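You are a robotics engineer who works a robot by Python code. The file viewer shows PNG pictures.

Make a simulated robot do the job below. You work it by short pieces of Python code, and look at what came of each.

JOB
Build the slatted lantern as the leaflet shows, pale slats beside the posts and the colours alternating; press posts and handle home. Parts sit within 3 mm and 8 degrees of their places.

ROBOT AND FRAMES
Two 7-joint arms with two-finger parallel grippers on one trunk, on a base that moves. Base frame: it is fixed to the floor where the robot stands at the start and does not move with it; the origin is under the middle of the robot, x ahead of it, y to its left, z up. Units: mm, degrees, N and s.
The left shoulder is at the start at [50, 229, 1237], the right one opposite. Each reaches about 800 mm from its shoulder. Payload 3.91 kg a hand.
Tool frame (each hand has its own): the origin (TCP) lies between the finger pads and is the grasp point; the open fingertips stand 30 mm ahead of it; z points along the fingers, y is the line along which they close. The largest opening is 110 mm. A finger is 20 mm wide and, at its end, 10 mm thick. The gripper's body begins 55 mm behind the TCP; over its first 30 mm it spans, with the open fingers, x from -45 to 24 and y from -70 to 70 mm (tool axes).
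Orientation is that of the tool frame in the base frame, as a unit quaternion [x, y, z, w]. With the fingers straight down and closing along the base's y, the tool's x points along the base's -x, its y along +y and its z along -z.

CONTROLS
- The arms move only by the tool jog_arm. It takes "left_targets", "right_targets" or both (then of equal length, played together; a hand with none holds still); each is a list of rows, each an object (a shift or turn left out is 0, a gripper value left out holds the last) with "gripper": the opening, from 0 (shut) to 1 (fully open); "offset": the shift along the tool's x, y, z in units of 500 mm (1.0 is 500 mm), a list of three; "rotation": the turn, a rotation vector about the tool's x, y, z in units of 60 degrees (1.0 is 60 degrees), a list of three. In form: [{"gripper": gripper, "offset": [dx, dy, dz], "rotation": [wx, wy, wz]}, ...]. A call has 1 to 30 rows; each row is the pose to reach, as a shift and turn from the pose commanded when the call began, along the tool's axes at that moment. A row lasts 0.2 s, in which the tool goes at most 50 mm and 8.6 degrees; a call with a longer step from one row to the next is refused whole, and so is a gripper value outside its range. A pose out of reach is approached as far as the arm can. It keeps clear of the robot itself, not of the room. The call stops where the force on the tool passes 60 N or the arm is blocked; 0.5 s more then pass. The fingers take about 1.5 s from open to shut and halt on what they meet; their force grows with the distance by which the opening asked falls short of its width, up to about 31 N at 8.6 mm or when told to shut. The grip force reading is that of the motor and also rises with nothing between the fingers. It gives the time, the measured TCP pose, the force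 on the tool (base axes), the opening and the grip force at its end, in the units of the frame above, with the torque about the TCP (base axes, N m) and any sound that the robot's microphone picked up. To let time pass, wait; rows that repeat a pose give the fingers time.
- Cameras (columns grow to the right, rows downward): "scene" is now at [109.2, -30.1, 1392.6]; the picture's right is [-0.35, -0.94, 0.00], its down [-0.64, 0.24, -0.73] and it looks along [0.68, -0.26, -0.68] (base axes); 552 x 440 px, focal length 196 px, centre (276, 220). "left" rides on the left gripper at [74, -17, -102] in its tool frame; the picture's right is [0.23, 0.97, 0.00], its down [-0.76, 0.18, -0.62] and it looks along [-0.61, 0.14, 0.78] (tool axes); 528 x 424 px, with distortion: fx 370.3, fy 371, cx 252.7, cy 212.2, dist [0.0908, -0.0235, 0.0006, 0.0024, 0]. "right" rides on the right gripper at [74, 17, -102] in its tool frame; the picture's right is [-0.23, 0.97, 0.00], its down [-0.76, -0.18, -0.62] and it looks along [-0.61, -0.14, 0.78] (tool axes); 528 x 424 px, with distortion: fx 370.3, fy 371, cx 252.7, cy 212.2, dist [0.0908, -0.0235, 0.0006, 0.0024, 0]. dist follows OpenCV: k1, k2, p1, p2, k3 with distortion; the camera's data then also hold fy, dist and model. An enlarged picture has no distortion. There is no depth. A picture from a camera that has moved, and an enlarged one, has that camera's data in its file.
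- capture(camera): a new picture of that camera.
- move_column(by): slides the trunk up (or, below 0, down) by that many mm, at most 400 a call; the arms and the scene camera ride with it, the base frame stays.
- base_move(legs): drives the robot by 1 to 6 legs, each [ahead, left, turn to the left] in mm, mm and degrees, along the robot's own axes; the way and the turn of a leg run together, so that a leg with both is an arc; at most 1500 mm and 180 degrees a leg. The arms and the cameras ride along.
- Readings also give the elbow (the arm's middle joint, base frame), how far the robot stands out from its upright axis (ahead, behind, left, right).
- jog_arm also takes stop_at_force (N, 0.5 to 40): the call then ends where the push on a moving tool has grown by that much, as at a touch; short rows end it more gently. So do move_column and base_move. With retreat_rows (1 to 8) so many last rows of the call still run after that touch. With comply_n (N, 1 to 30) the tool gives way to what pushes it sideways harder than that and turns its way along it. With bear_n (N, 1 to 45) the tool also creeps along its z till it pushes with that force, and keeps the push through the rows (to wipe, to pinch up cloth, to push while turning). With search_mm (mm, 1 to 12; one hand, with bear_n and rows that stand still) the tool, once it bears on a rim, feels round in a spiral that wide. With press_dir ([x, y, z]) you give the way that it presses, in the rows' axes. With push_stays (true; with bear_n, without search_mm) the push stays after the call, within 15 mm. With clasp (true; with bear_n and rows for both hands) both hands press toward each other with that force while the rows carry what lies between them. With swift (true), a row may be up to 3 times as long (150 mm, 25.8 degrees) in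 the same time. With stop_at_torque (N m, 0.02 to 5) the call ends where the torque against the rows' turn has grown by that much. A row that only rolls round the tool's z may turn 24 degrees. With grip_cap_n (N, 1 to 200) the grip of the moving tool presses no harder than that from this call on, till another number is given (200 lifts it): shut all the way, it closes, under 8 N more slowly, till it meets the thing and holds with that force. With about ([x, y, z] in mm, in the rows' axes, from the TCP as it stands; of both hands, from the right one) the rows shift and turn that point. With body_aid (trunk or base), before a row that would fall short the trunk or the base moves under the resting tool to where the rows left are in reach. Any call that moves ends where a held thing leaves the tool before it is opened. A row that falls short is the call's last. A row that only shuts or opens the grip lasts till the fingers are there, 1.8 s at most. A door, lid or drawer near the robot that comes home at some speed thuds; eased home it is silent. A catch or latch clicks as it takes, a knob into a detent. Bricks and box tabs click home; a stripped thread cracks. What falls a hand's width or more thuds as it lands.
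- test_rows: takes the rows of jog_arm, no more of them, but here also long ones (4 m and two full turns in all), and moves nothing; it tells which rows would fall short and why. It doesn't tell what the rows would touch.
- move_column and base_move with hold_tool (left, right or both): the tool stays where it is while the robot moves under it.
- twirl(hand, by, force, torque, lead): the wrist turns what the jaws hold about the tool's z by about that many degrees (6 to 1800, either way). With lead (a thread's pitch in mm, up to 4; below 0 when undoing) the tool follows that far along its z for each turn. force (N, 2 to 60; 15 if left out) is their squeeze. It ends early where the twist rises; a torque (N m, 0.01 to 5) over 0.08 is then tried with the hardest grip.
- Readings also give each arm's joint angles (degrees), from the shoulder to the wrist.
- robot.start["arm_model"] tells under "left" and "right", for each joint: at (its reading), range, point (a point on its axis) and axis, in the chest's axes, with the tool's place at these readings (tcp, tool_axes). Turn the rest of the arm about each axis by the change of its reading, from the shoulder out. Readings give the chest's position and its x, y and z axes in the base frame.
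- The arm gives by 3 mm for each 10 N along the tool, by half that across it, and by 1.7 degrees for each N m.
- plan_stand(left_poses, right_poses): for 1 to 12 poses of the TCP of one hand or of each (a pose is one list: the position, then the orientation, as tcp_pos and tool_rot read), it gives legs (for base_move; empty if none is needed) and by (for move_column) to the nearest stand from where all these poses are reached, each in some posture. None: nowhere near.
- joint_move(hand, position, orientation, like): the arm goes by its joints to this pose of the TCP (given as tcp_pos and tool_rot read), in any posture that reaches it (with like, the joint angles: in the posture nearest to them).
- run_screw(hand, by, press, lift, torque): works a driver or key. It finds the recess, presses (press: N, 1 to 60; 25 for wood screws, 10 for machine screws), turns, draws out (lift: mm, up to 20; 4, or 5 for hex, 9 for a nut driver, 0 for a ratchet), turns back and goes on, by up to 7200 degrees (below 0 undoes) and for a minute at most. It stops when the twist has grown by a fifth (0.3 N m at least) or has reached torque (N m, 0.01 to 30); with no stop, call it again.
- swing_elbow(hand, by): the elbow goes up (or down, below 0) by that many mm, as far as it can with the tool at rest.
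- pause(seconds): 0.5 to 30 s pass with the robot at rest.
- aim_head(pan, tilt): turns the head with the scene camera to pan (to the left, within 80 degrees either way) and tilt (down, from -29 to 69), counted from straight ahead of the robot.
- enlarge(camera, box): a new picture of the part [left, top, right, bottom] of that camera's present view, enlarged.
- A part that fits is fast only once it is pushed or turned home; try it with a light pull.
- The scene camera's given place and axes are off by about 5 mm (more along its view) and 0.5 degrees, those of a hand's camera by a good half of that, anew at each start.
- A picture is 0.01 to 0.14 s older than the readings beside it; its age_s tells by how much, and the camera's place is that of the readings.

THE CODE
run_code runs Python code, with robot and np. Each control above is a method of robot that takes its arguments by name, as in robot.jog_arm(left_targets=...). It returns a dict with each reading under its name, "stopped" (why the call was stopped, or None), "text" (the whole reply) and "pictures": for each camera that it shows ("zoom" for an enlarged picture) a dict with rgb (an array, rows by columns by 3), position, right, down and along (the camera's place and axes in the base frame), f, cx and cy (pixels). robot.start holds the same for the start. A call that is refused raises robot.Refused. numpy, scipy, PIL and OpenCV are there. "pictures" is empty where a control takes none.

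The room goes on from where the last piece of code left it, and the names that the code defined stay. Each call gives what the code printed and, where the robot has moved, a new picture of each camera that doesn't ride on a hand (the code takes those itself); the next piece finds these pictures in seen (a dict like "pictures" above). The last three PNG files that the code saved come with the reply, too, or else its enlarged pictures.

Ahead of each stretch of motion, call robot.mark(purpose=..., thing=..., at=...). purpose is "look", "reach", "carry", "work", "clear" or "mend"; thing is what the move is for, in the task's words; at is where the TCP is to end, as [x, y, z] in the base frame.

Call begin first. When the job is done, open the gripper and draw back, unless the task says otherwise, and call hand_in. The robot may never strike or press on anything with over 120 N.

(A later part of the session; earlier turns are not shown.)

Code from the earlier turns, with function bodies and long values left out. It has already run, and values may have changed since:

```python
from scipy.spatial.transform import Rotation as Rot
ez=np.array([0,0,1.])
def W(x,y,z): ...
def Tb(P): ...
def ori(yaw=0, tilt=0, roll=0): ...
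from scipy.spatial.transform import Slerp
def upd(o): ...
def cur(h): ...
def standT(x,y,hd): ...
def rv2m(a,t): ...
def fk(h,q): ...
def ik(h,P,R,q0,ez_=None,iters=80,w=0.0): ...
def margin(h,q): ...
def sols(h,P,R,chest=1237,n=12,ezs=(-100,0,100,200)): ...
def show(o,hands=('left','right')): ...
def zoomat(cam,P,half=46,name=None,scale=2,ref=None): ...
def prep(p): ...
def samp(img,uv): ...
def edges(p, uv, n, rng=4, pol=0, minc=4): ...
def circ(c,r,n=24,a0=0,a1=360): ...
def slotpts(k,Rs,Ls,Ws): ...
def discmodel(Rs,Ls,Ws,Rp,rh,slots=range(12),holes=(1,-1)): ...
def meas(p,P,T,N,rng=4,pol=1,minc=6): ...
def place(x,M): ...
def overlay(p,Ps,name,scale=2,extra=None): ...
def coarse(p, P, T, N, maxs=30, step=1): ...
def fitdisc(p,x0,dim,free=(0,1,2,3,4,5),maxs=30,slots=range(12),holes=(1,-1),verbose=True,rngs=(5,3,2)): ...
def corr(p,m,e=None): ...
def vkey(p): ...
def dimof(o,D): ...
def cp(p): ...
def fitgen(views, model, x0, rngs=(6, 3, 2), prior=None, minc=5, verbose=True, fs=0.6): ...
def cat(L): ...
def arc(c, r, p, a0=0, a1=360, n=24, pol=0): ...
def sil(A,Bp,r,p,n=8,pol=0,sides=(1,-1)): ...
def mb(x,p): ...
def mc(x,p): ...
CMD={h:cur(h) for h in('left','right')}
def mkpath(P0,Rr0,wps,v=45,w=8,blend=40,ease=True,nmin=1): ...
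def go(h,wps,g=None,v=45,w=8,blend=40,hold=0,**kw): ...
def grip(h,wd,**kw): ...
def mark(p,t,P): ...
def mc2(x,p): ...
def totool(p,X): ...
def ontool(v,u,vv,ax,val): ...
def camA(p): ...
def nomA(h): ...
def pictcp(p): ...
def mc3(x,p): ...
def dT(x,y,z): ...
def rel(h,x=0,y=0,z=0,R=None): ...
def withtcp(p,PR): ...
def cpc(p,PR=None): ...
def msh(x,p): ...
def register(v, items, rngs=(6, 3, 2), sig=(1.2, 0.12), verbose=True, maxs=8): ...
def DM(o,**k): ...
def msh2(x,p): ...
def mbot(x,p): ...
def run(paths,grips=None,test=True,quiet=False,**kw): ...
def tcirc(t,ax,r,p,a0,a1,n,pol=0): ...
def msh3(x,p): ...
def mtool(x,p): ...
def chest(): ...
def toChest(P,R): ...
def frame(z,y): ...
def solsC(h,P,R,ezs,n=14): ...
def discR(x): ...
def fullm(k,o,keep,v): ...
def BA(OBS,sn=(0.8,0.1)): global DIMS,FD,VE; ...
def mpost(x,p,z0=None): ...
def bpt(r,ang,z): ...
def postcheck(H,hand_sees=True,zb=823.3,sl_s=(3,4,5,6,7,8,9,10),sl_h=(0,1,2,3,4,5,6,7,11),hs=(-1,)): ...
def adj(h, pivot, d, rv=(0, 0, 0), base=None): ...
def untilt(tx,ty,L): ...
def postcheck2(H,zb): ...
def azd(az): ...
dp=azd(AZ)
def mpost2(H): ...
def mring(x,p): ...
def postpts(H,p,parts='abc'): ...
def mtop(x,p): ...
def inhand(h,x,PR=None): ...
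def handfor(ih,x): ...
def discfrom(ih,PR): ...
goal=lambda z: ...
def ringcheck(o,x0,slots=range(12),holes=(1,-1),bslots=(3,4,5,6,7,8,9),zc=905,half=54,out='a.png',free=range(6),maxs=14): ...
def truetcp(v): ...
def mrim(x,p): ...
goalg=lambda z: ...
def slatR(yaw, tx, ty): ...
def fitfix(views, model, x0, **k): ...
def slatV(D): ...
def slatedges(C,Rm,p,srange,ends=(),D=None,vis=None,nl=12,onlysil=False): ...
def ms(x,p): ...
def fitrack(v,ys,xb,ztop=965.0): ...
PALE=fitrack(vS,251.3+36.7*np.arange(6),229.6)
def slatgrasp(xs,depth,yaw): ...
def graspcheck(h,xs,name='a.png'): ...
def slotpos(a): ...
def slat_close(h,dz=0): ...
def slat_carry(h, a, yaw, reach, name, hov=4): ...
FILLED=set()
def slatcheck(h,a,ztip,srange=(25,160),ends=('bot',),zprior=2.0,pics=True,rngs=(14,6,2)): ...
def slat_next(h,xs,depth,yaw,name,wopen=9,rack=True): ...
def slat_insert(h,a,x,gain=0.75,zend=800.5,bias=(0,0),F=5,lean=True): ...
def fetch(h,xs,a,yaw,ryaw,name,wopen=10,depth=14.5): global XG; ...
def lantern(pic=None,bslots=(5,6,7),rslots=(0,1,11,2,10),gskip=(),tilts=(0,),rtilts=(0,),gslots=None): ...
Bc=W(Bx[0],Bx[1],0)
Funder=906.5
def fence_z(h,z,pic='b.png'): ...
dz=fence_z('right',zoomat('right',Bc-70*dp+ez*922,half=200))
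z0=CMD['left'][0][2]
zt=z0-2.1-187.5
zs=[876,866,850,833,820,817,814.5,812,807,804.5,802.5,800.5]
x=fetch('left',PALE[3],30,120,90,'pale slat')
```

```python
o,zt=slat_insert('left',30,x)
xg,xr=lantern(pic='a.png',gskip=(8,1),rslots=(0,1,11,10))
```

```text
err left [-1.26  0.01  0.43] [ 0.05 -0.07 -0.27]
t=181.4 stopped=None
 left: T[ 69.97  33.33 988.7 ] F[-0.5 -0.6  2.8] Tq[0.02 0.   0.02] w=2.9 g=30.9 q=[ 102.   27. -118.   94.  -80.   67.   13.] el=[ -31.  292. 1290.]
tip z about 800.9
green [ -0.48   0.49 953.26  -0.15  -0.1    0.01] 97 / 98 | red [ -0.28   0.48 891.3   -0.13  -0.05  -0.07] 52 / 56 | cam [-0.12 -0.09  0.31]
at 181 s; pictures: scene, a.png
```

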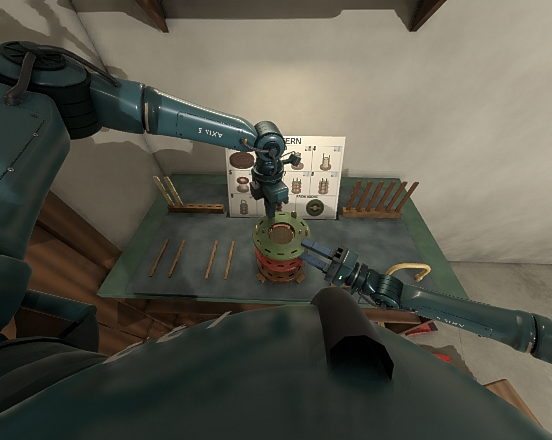

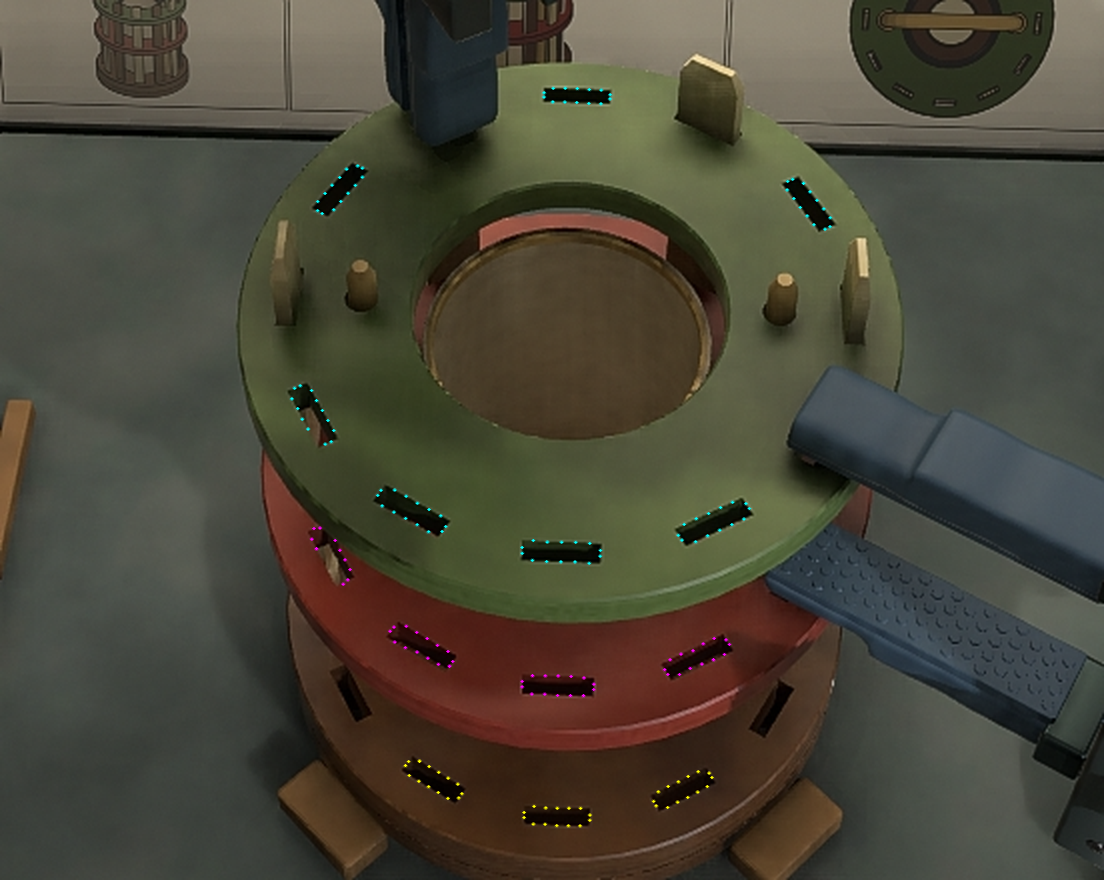

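```python
FILLED.add(1)
def slat_next(h,xs,depth,yaw,name,wopen=9,other=None,og=None,pre=None):
    P0,R0_=CMD[h]; mark('clear',name,P0+ez*35)
    grip(h,wopen,quiet=True)
    Pq,Rq=slatgrasp(xs,depth,yaw); mark('reach',name,Pq)
    p=mkpath(P0,R0_,[(W(*Tb(P0)[:2],1034),R0_,24),(W(*Tb(Pq)[:2],1034),Rq),(Pq,Rq,20)],blend=16)
    paths={h:p}; gr={h:[wopen,wopen,wopen,20]}
    if other: paths.update(other)
    if og: gr.update(og)
    o=run(paths,gr)
    return graspcheck(h,xs)
def fenceswap(h,d,dz,out=26,over=2.0):
    # d: direction of the fingers; draw back, change height by dz, slide in again with some margin, then close the gap
    P,R=CMD[h]; s=np.sign(dz); a=P+ez*(-s*1.2)-d*out; b=P+ez*(dz+s*over)
    return mkpath(P,R,[(P+ez*(-s*1.2)-d*6,R,8),(a,R,14),(b-d*out,R,14),(b,R,12),(P+ez*(dz+s*0.6),R,2)],blend=5)
print(Tb(CMD['right'][0]))
dz=fence_z('right',zoomat('right',Bc-70*dp+ez*922,half=200)); tz=Tb(CMD['right'][0])[2]+dz; print('true',tz)
pr=fenceswap('right',dp,Funder-tz); print(len(pr)); print(np.array([[(p[0]-Bc)@dp,p[0][2]] for p in pr]).round(1))
```

```text
[-32.37 -78.35 925.1 ]
[-3.09] sd [0.06] n 40 inl 25 med 0.88
hand is above its bookkeeping by 3.0927779804189015
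true 928.1927779804188
8
[[ -96.3  925.9]
 [-108.5  926.3]
 [-118.   922.1]
 [-118.   908.5]
 [-112.3  901.4]
 [-100.6  901.4]
 [ -92.1  902. ]
 [ -92.   902.8]]
at 181 s; pictures: b.png
```

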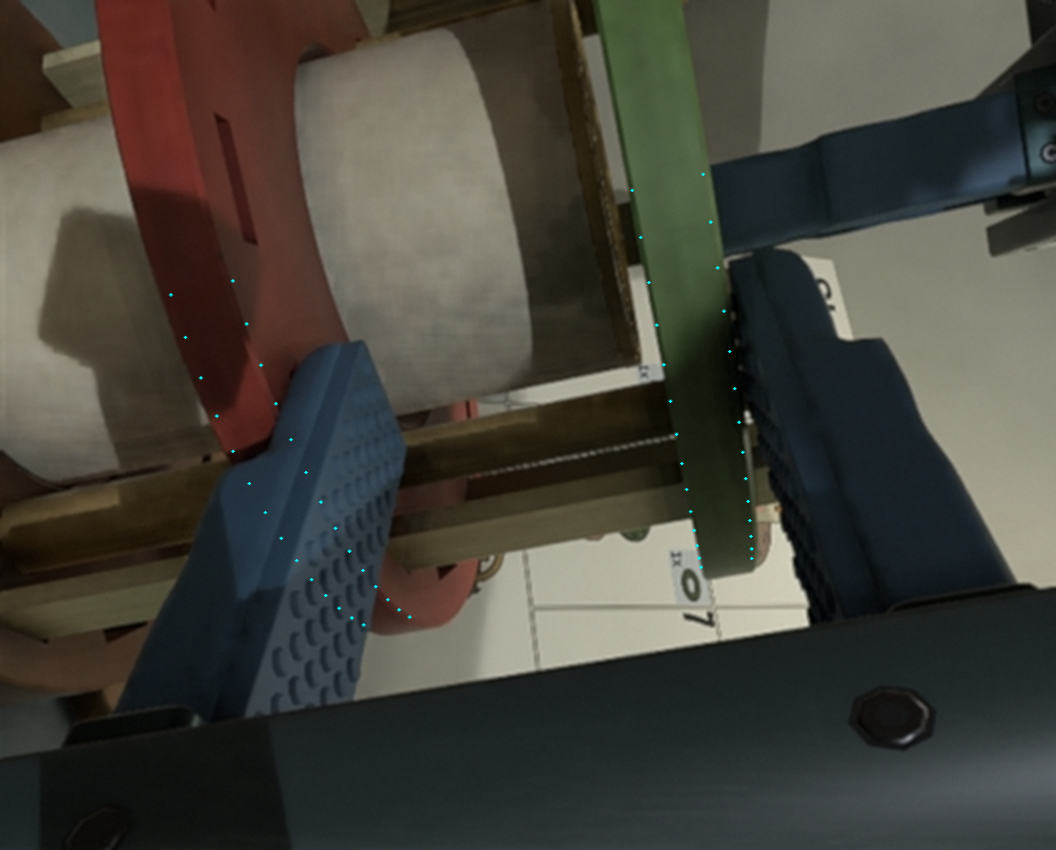

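```python
pr=fenceswap('right',dp,Funder-tz,out=30); print(np.array([[(p[0]-Bc)@dp,p[0][2]] for p in pr]).round(1).tolist())
xq=slat_next('left',PALE[4],14.5,90,'pale slat',wopen=10,other={'right':pr})
dz=fence_z('right',zoomat('right',Bc-70*dp+ez*912,half=200)); print('true z',Tb(CMD['right'][0])[2]+dz)
xg,xr=lantern(pic='c.png',rslots=(0,1,11,10))
```

```text
[[-96.1, 925.9], [-107.5, 926.3], [-119.9, 925.7], [-122.0, 914.7], [-121.0, 903.0], [-111.0, 901.4], [-99.8, 901.4], [-92.0, 902.0], [-92.0, 902.8]]
 err left [ 0.81  1.05 -1.71] [-0.09 -0.08 -0.2 ]
 err right [ 0.94 -0.    1.79] [ 0.26 -0.   -0.18]
t=185.4 stopped=None
 left: T[230.22 400.51 978.8 ] F[ 0.6 -0.4 -0.3] Tq[0.04 0.   0.02] w=19.7 g=0.2 q=[  89.   45. -112.   37.  -72.   76.  -90.] el=[ -63.  383. 1234.]
 right: T[-31.43 -78.36 904.6 ] F[ 0.1 -0.7  0. ] Tq[-0.03  0.   -0.01] w=51.6 g=0.2 q=[  44.   42.  -96.   96. -136.  -30.  -87.] el=[-272. -450. 1065.]
[227.54 397.86 965.01  -0.42  -3.07   0.89] sd [0.22 0.71 0.1  0.27 0.2  0.54] n 42 inl 42 med 0.17
hand [229.41 399.46 980.51]
[-1.69] sd [0.04] n 35 inl 19 med 0.85
hand is above its bookkeeping by 1.6931063730727642
true z 904.5003283926538
green [ -0.4    0.45 953.13  -0.18  -0.06   0.  ] 112 / 112 | red [ -0.41   0.48 891.3   -0.14   0.08   0.18] 53 / 56 | cam [-0.17 -0.06  0.41]
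at 185 s; pictures: scene, a.png, b.png, c.png
```

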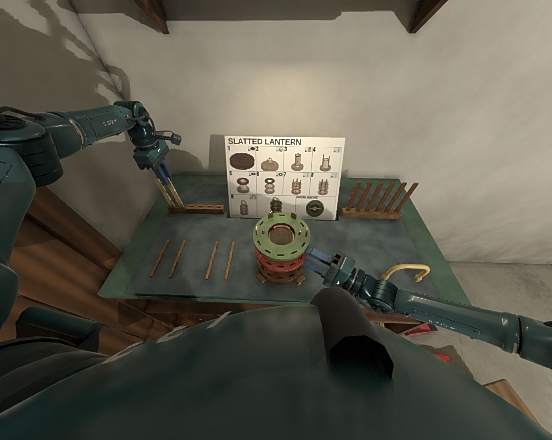

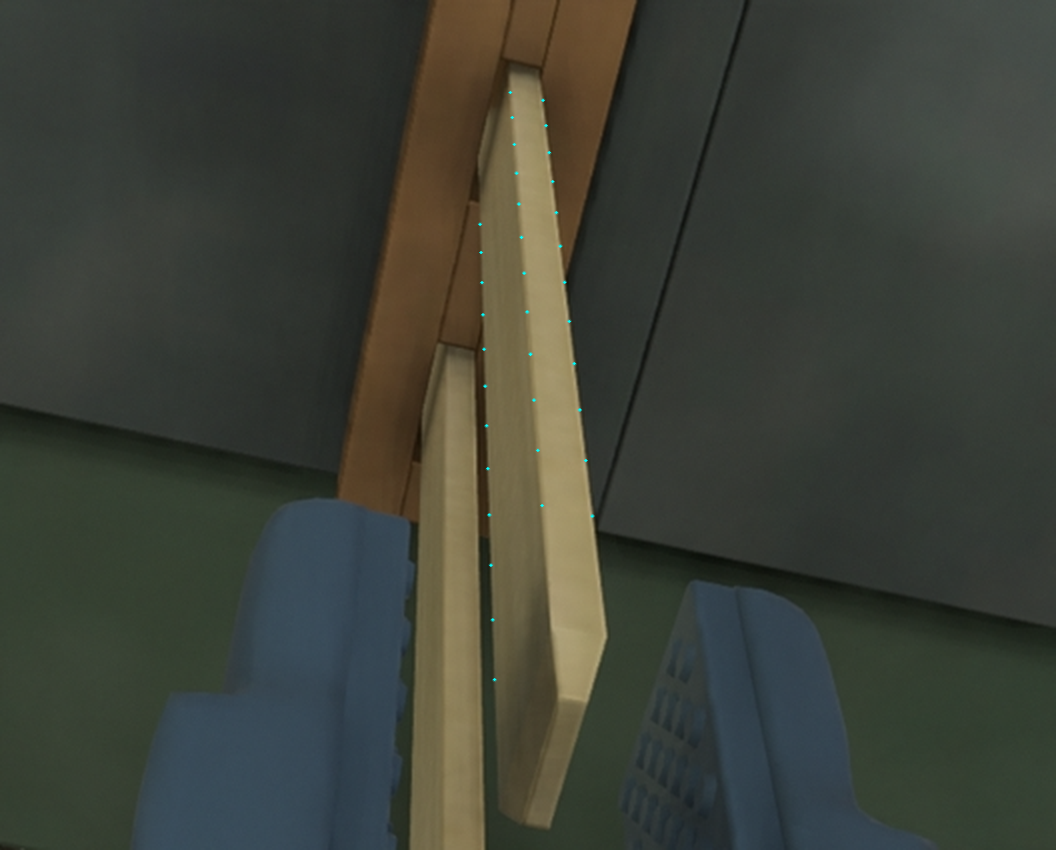

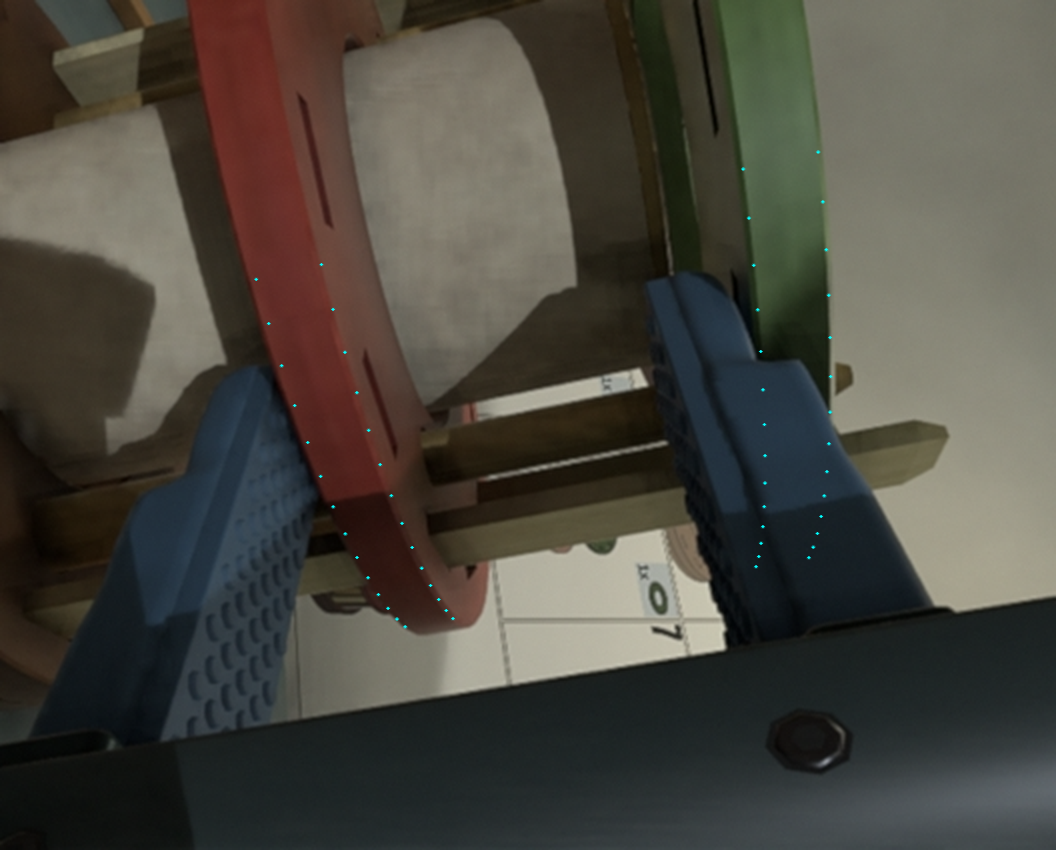

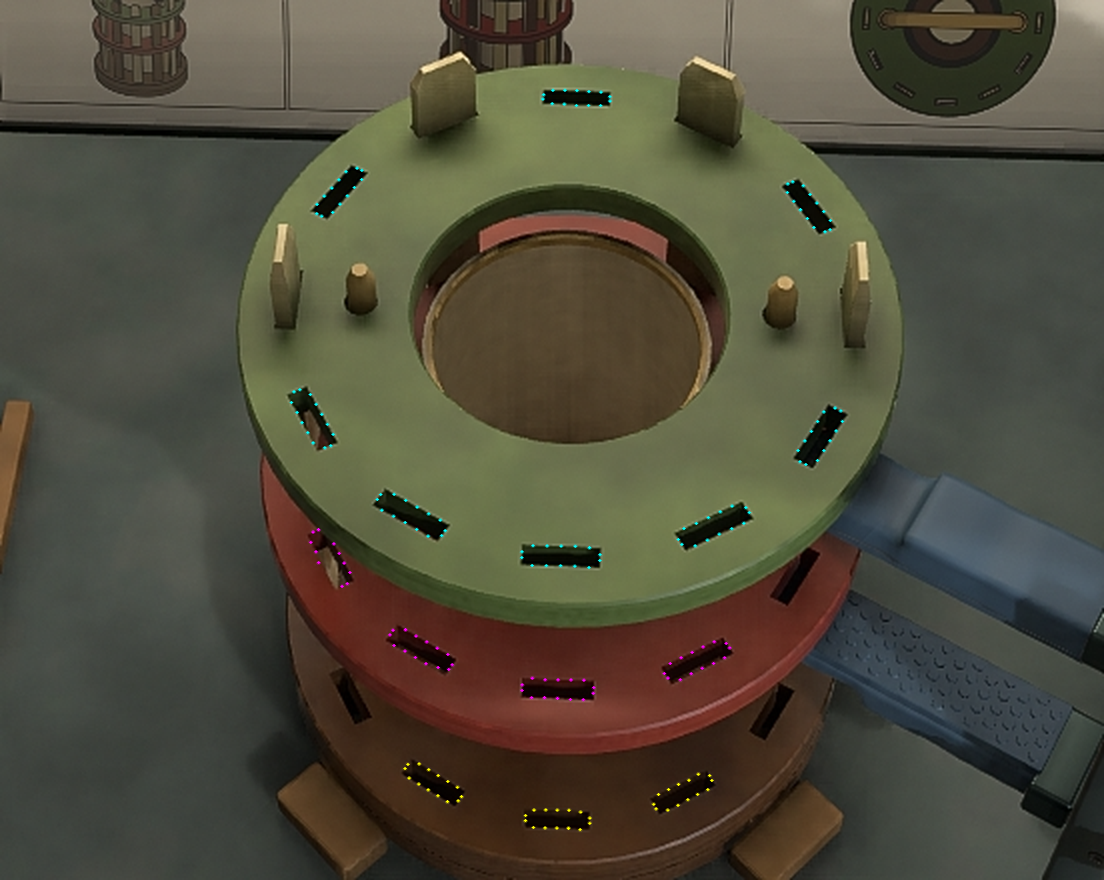

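```python
XG=np.r_[xg[:2],953.2,xg[3],0,0]
def slat_carry(h,a,yaw,reach,name,hov=4,other=None,og=None):
    P0,R0_=CMD[h]; Rt=ori(yaw+XG[3]); Sp=slotpos(a); sl=Slerp([0,1],Rot.concatenate([R0_,Rt])); t0=Tb(P0); sgn=np.sign(t0[1])
    mark('carry',name,Sp+ez*(reach-146))
    zc=990+reach
    mid=W(135,t0[1]*0.45+sgn*70,zc+4)
    p=mkpath(P0,R0_,[(P0+ez*52,R0_,24),(mid,sl(0.55)),(Sp+ez*(zc+4-XG[2]),Rt),(Sp+ez*(reach+hov+14),Rt,16),(Sp+ez*(reach+hov),Rt,7)],blend=16)
    paths={h:p}; paths.update(other or {})
    return run(paths,og)
slat_close('left')
slat_carry('left',150,60,187.5,'pale slat',other={'right':[rel('right',0,0,1),rel('right',0,0,2.0)]})
dz=fence_z('right',zoomat('right',Bc-70*dp+ez*912,half=200),pic='c.png'); print('true z',Tb(CMD['right'][0])[2]+dz)
x=slatcheck('left',150,957.4)[0]
```

```text
w 2.9 g 31.1 F [0.0, 0.4, 0.4]
 err left [-0.36  0.67 -2.  ] [ 0.    0.   -0.21]
 err right [-0.07  0.07  0.89] [ 0.26 -0.   -0.18]
t=190.2 stopped=None
 left: T[ -43.94   35.88 1142.7 ] F[ 0.4  0.2 -0.3] Tq[0.   0.01 0.03] w=2.9 g=30.8 q=[ 122.   33. -106.  118.  -66.   80.  -33.] el=[ -72.  334. 1377.]
 right: T[-32.44 -78.28 905.7 ] F[0.3 0.1 1.2] Tq[0.   0.04 0.02] w=51.6 g=0.0 q=[  44.   42.  -96.   97. -136.  -30.  -87.] el=[-275. -449. 1063.]
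[-1.5] sd [0.04] n 36 inl 12 med 1.31
hand is above its bookkeeping by 1.496754009214852
true z 906.303976028796
reg n 92 37 scene [ 0.1  -0.25  0.27 -0.01 -0.06 -0.07] hand [ 0.36 -0.08  1.68 -0.03  0.07  0.  ]
[-44.54  35.4  957.51 149.18  -0.    -0.2 ] sd [0.03 0.05 0.17 0.1  0.07 0.11] n 122 inl 119 med 0.14
tip: radial 0.92 tangential 0.33 height 4.31 | lean/170: radial -0.10 tangential 0.17 | yaw -0.34
at 190 s; pictures: scene, c.png, a.png, b.png
```

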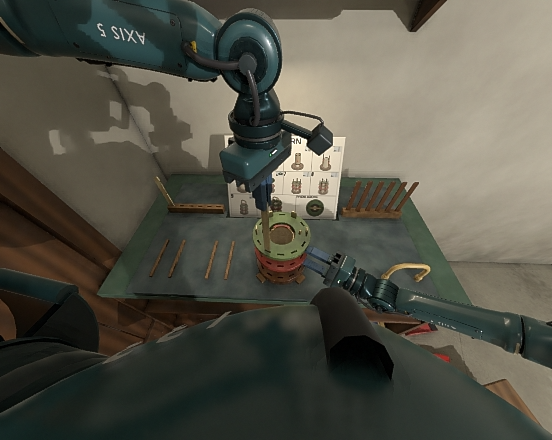

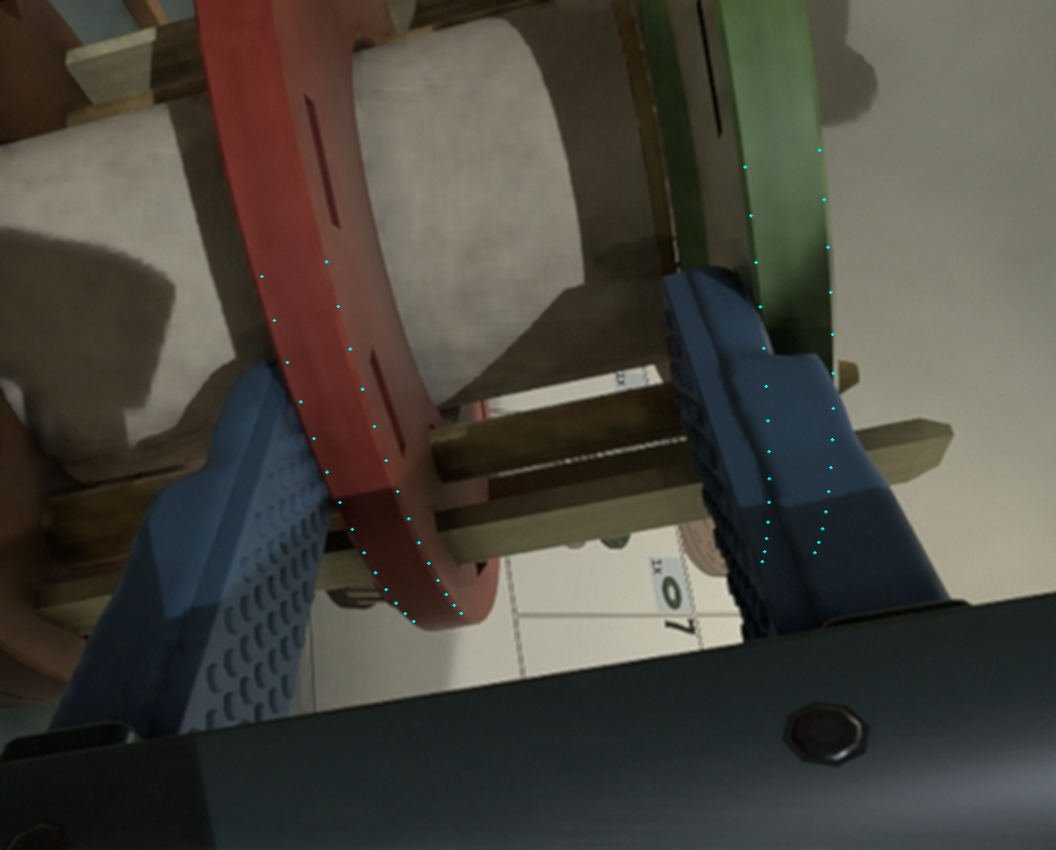

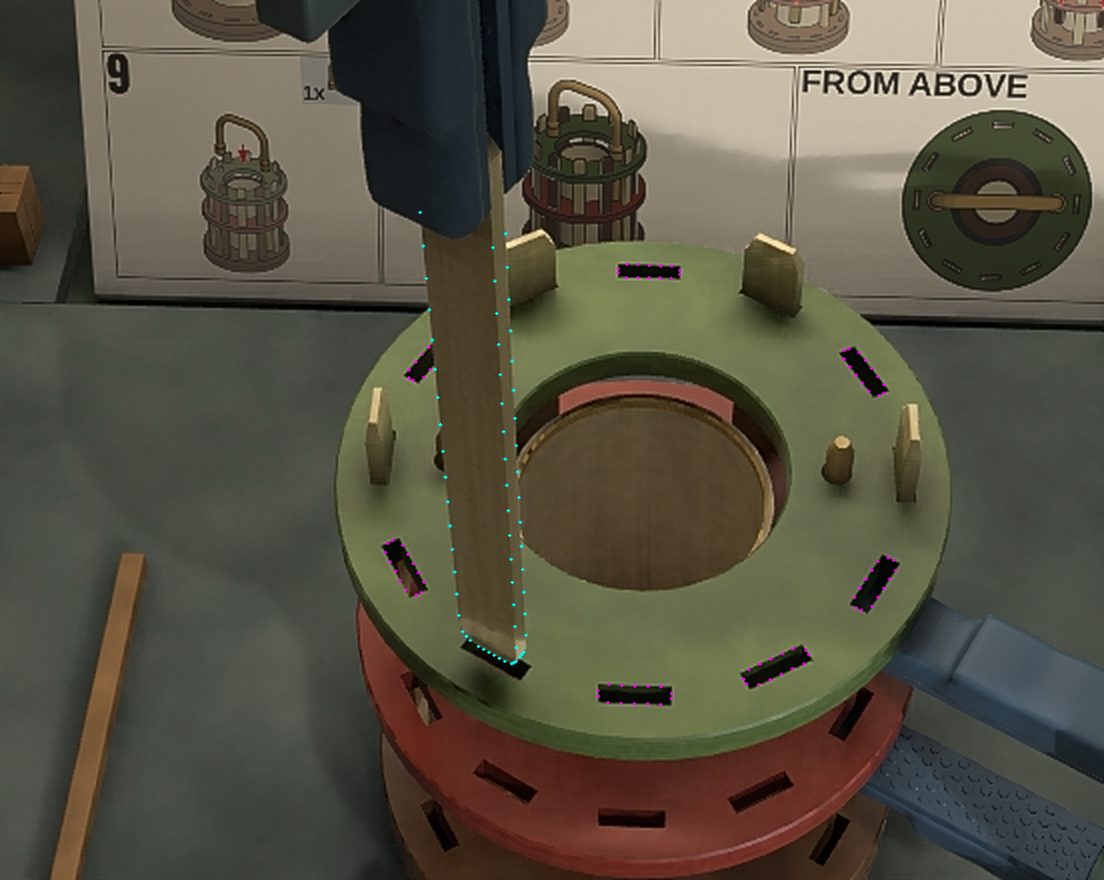

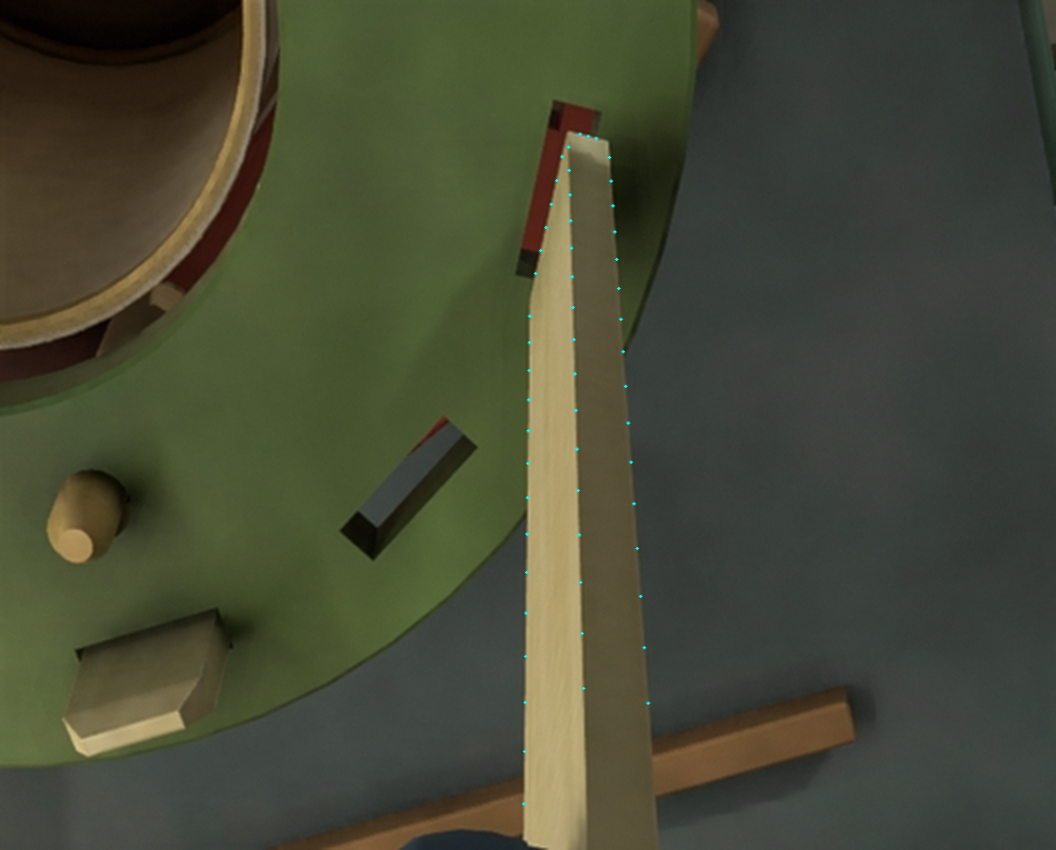

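```python
o,zt=slat_insert('left',150,x)
xg,xr=lantern(pic='a.png',bslots=(4,6,7,8),gskip=(5,),rslots=(0,1,2,10))
```

```text
err left [-1.14 -0.01  1.51] [-0.05 -0.06 -0.49]
t=198.3 stopped=None
 left: T[-43.76  35.19 989.2 ] F[ 0.2 -0.3  5. ] Tq[ 0.02 -0.02 -0.03] w=2.9 g=31.0 q=[ 105.   29. -119.  119.  -89.   65.  -25.] el=[ -34.  309. 1304.]
tip z about 802.0
green [ -0.13   0.28 953.39   0.07   0.1   -0.68] 44 / 98 | red [ -0.44   0.37 891.3    0.04  -0.14   0.02] 51 / 56 | cam [-0.12 -0.34 -0.04]
at 198 s; pictures: scene, a.png
```

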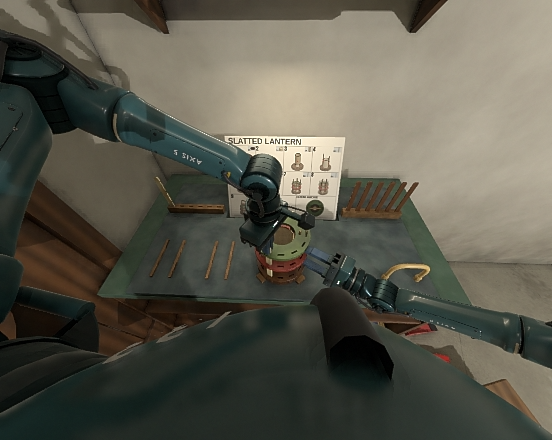

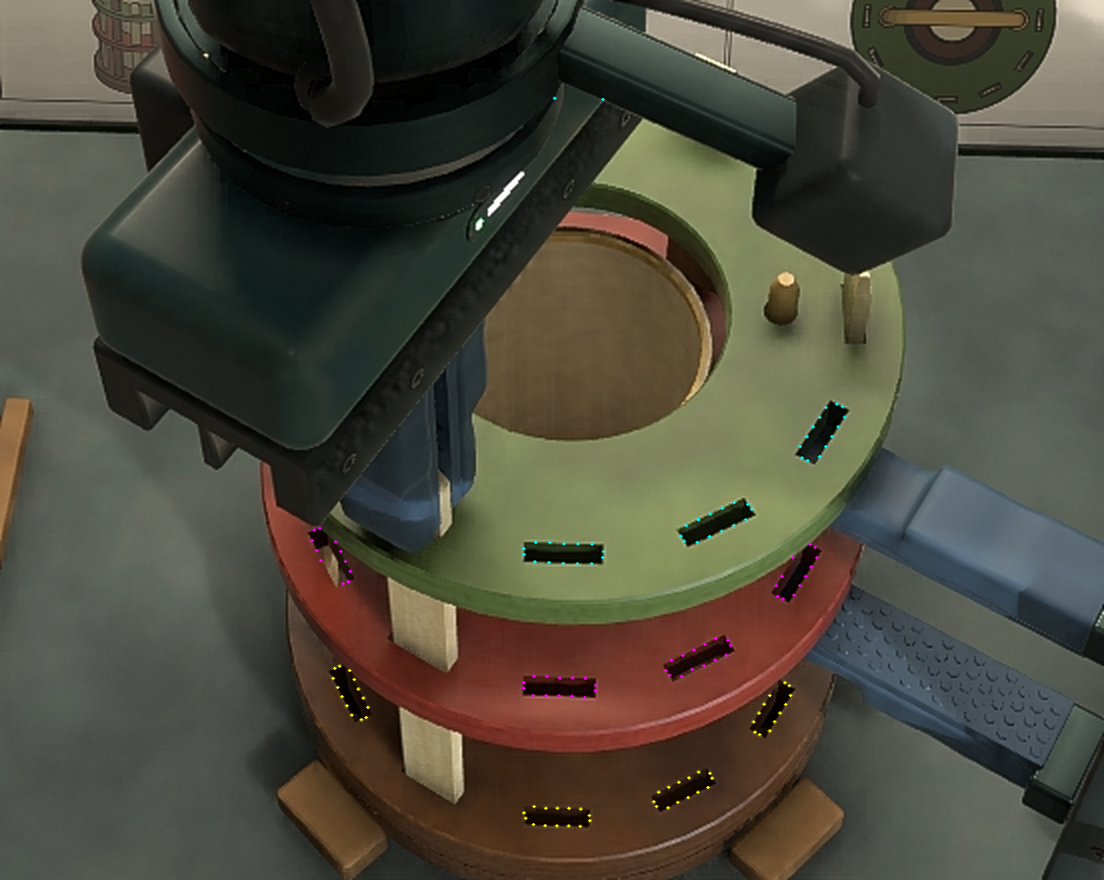

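```python
FILLED.add(5)
def fetch(h,xs,a,yaw,ryaw,name,wopen=10,depth=14.5,other=None,other2=None,**lk):
    global XG
    x=slat_next(h,xs,depth,ryaw,name,wopen=wopen,other=other)
    hp=Tb(CMD[h][0]); assert abs(x[0]-hp[0])<5.5 and abs(x[1]-hp[1])<3
    xg,xr=lantern(pic='c.png',**lk); XG=np.r_[xg[:2],953.2,xg[3],0,0]
    assert abs(xg[4])<1 and abs(xg[5])<1
    slat_close(h)
    slat_carry(h,a,yaw,202-depth,name,other=other2)
    return slatcheck(h,a,957.4)[0]
x=fetch('left',PALE[5],210,120,90,'pale slat',bslots=(4,6,7,8))
```

```text
err left [ 1.06  0.48 -3.01] [-0.16  0.01 -0.29]
t=203.2 stopped=None
 left: T[230.47 436.83 977.5 ] F[ 0.1 -0.3  0.2] Tq[ 0.   -0.01  0.02] w=19.6 g=0.0 q=[  88.   43. -114.   26.  -67.   77. -100.] el=[ -56.  370. 1227.]
[227.04 437.02 965.01  -0.68  -2.93   1.04] sd [0.23 0.75 0.1  0.29 0.2  0.54] n 42 inl 42 med 0.13
hand [229.41 436.35 980.51]
green [ -0.56   0.46 953.43   0.02  -0.09   0.02] 98 / 98 | red [ -0.41   0.36 891.3   -0.07  -0.18   0.05] 50 / 56 | cam [ 0.05 -0.13  0.14]
w 3.0 g 30.9 F [0.9, 0.4, -0.7]
 err left [-0.56 -0.26 -2.2 ] [ 0.19 -0.13 -0.18]
t=208.0 stopped=None
 left: T[ -44.75  -31.15 1142.5 ] F[-1.  -0.2 -0.4] Tq[0.03 0.   0.  ] w=3.0 g=31.1 q=[ 126.   18. -112.  108.  -59.   73.   28.] el=[ -72.  258. 1411.]
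reg n 80 36 scene [ 0.58 -0.24  0.29 -0.02 -0.12 -0.12] hand [-0.28  0.63  1.83 -0.01  0.01 -0.09]
[-44.41 -30.54 959.02 209.57   0.4   -0.14] sd [0.04 0.04 0.15 0.1  0.12 0.12] n 119 inl 117 med 0.15
tip: radial 0.02 tangential -0.42 height 5.82 | lean/170: radial -0.28 tangential 0.32 | yaw -0.15
at 208 s; pictures: scene, c.png, a.png, b.png
```

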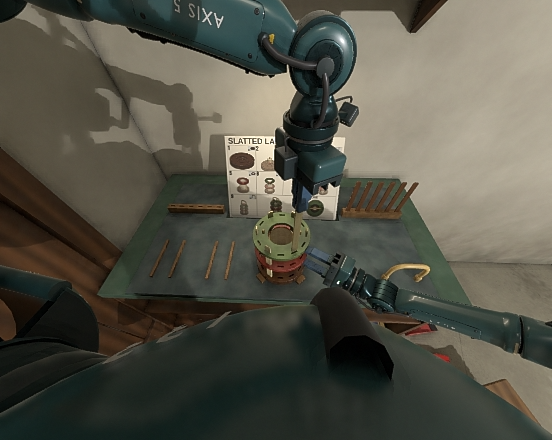

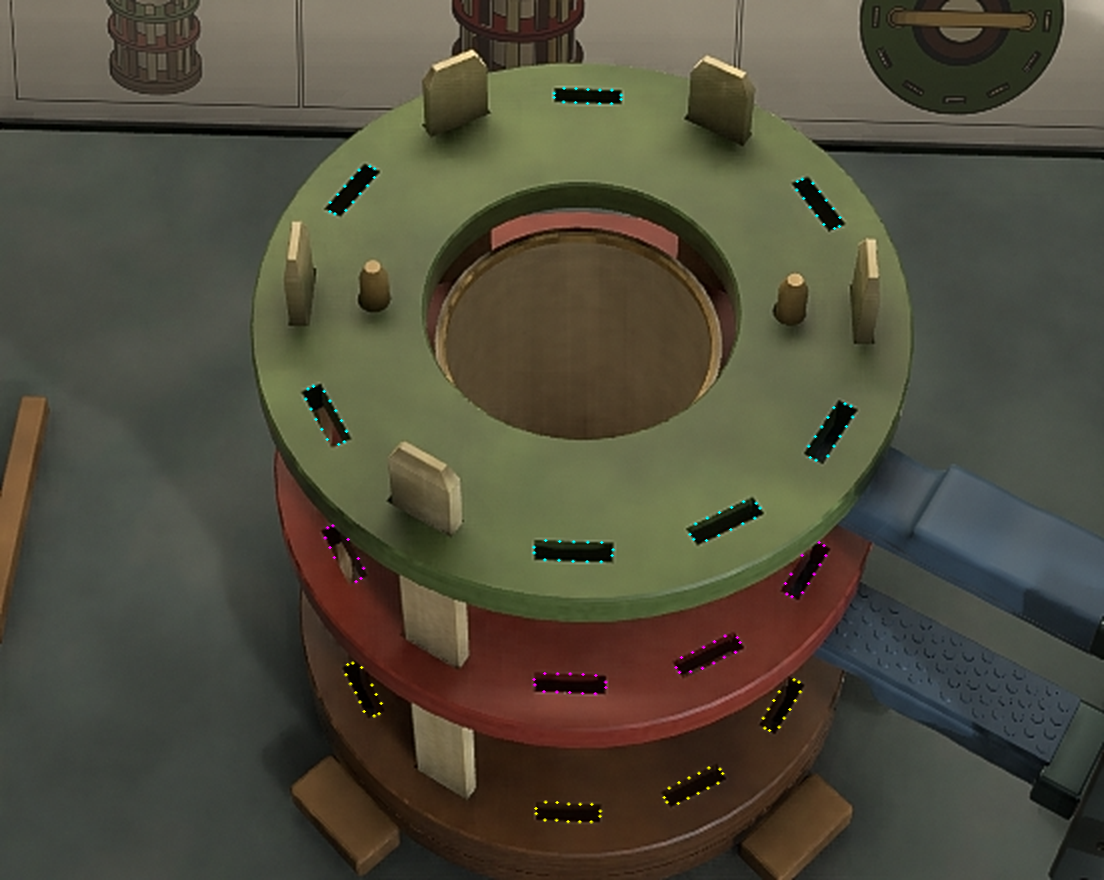

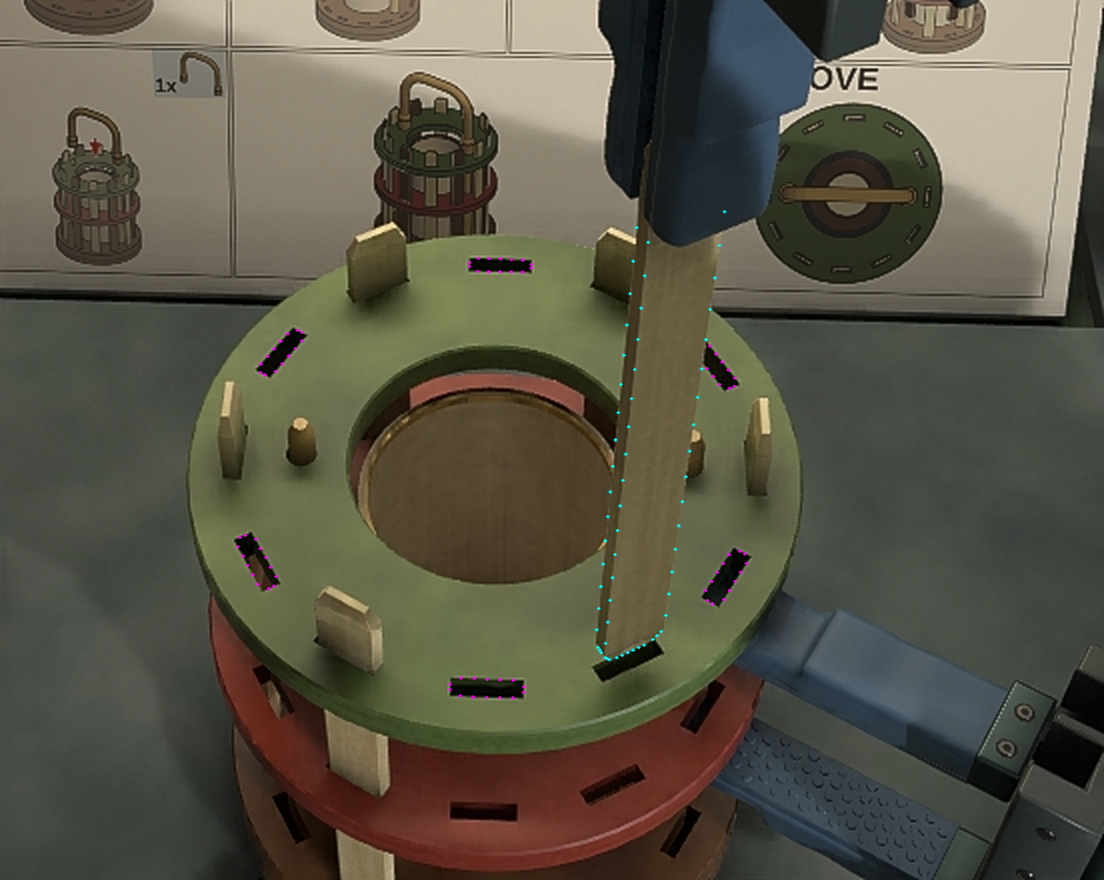

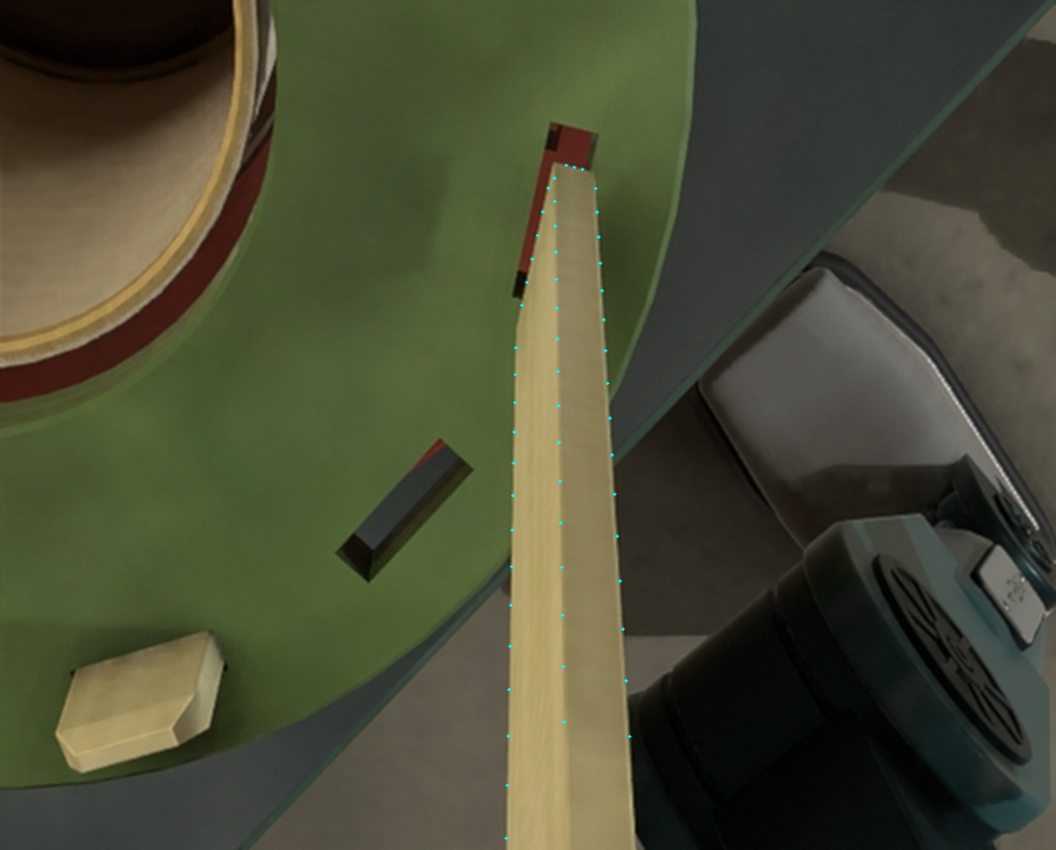

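```python
o,zt=slat_insert('left',210,x)
z=zoomat('scene',W(13,2,900),half=60,name='a.png')
```

```text
t=216.6 stopped=stopped in row 23 (left hand): the force on the tool changed by as much as was asked; the commanded pose now lies on the row's line, as far along as the tool got
 left: T[-45.21 -29.9  986.  ] F[0.2 0.1 0.9] Tq[-0.04 -0.05  0.01] w=3.0 g=30.7 q=[ 112.   12. -125.  110.  -77.   55.   36.] el=[ -32.  221. 1341.]
tip z about 800.3
at 217 s; pictures: scene, a.png
```

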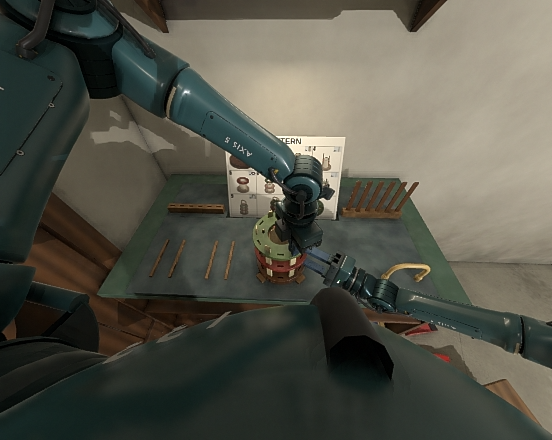

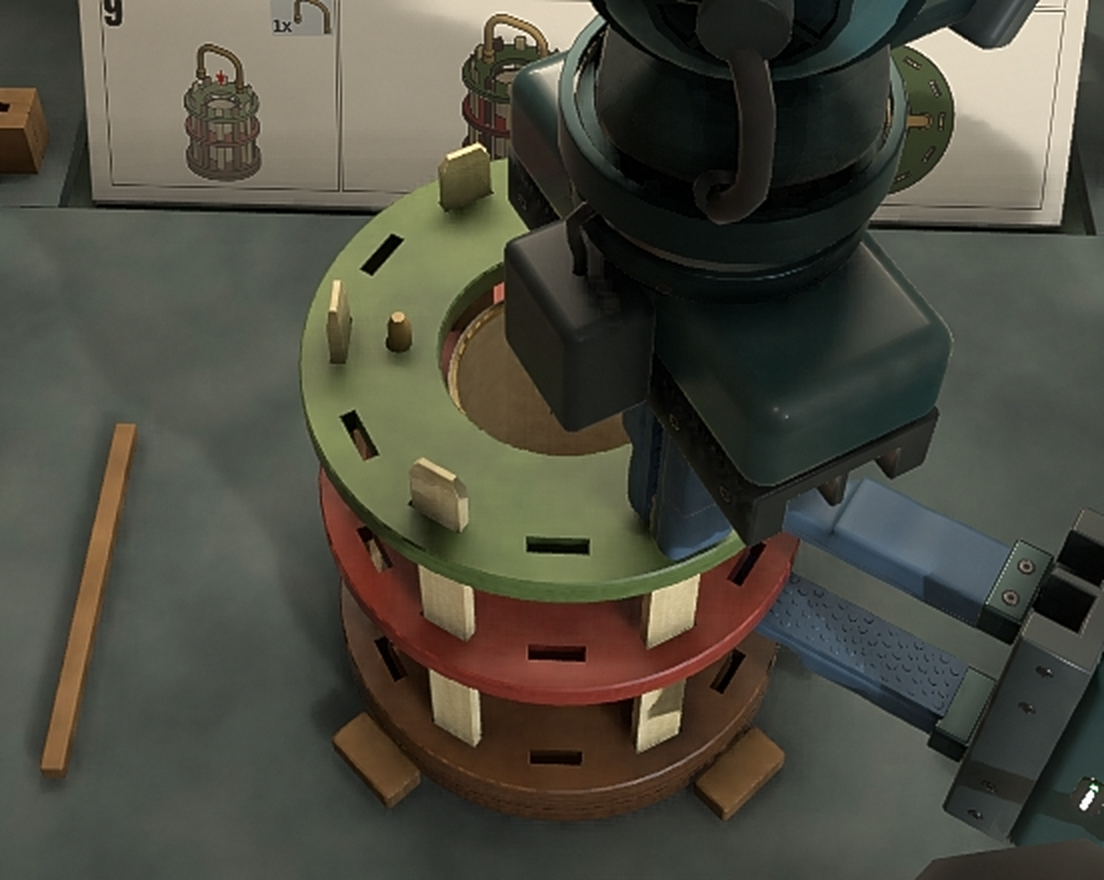

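```python
FILLED.add(7)
print(PALE[0],PALE[5])
z=zoomat('scene',W(228,-345,890),half=48); v=cp(z)
DARK=fitrack(v,[-252-37*i for i in range(6)],228.5)
ms=[slatedges(W(*x[:3]),slatR(x[3],x[0]-x[4],x[5]),v,(10,128),('top',),None,None,onlysil=True)[0] for x in DARK]
overlay(v,ms,'a.png')
zh=zoomat('scene',W(-35,-368,840),half=46,name='b.png'); vhandle=cp(zh)
print(VE)
```

```text
[227.05 251.62 965.01   0.06 229.6    0.35] [227.7  436.43 965.01   0.08 229.61   1.21]
[ 224.53 -252.38  964.99    0.03  228.5     0.5 ] sd [0.31 0.18 0.2  0.3  0.3  0.36] n 45 inl 45 med 0.14
[ 224.25 -289.38  964.98    0.12  228.51    0.9 ] sd [0.33 0.19 0.2  0.34 0.3  0.37] n 45 inl 45 med 0.19
[ 223.98 -326.34  964.98    0.1   228.51    1.02] sd [0.3  0.2  0.2  0.33 0.3  0.38] n 45 inl 45 med 0.12
[ 223.54 -363.2   964.98    0.08  228.5     1.33] sd [0.36 0.24 0.2  0.31 0.3  0.4 ] n 45 inl 45 med 0.16
[ 223.38 -400.15  964.98    0.14  228.51    1.6 ] sd [0.3  0.24 0.2  0.35 0.3  0.42] n 45 inl 45 med 0.12
[ 223.35 -437.26  964.98    0.15  228.5     1.78] sd [0.3  0.26 0.2  0.36 0.3  0.45] n 45 inl 45 med 0.11
{('left', np.float64(341.5), np.float64(18.6), np.float64(1251.5)): array([ 0.36,  0.01, -0.28, -0.01,  0.04, -0.  ]), ('left', np.float64(457.2), np.float64(-316.4), np.float64(1020.4)): array([ 0.5 ,  0.09,  0.54, -0.02,  0.03,  0.03]), ('left', np.float64(458.8), np.float64(-316.0), np.float64(1027.9)): array([ 0.22, -0.17,  0.22, -0.  ,  0.02,  0.01]), ('left', np.float64(460.2), np.float64(-316.7), np.float64(1035.5)): array([ 0.56, -0.46, -0.28,  0.04,  0.02,  0.04]), ('left', np.float64(460.4), np.float64(-314.0), np.float64(1027.2)): array([-0.87,  0.22, -0.73,  0.01, -0.05, -0.03]), ('left', np.float64(481.0), np.float64(-338.4), np.float64(1251.2)): array([-0.07,  0.57, -0.13, -0.04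, -0.03,  0.08]), ('left', np.float64(499.2), np.float64(-318.4), np.float64(975.8)): array([-0.3 ,  0.8 ,  0.42, -0.02, -0.02, -0.01]), ('left', np.float64(500.7), np.float64(-320.5), np.float64(956.0)): array([-0.36, -0.9 ,  0.1 , -0.01, -0.02, -0.02]), ('left', np.float64(685.5), np.float64(-108.9), np.float64(1009.1)): array([ 0.35, -0.18, -0.15,  0.02,  0.05,  0.  ]), ('right', np.float64(240.5), np.float64(-593.8), np.float64(1154.9)): array([ 0.22,  0.36, -0.01, -0.04,  0.03, -0.02]), ('right', np.float64(513.9), np.float64(-402.9), np.float64(1101.4)): array([-0.14, -0.26,  0.04,  0.03, -0.02,  0.02]), ('scene', np.float64(109.2), np.float64(-30.1), np.float64(1392.6)): array([ 0.29, -0.07,  0.06,  0.  , -0.  , -0.  ]), ('scene', np.float64(245.4), np.float64(-316.9), np.float64(1392.7)): array([-0.  , -0.06,  0.03,  0.01,  0.01,  0.  ]), ('scene', np.float64(257.0), np.float64(-273.2), np.float64(1382.9)): array([-0.29,  0.06,  0.06, -0.  , -0.  ,  0.01]), ('scene', np.float64(257.0), np.float64(-273.0), np.float64(1384.1)): array([-0.05,  0.03,  0.01, -0.01, -0.01,  0.01])}
at 217 s; pictures: a.png, b.png
```

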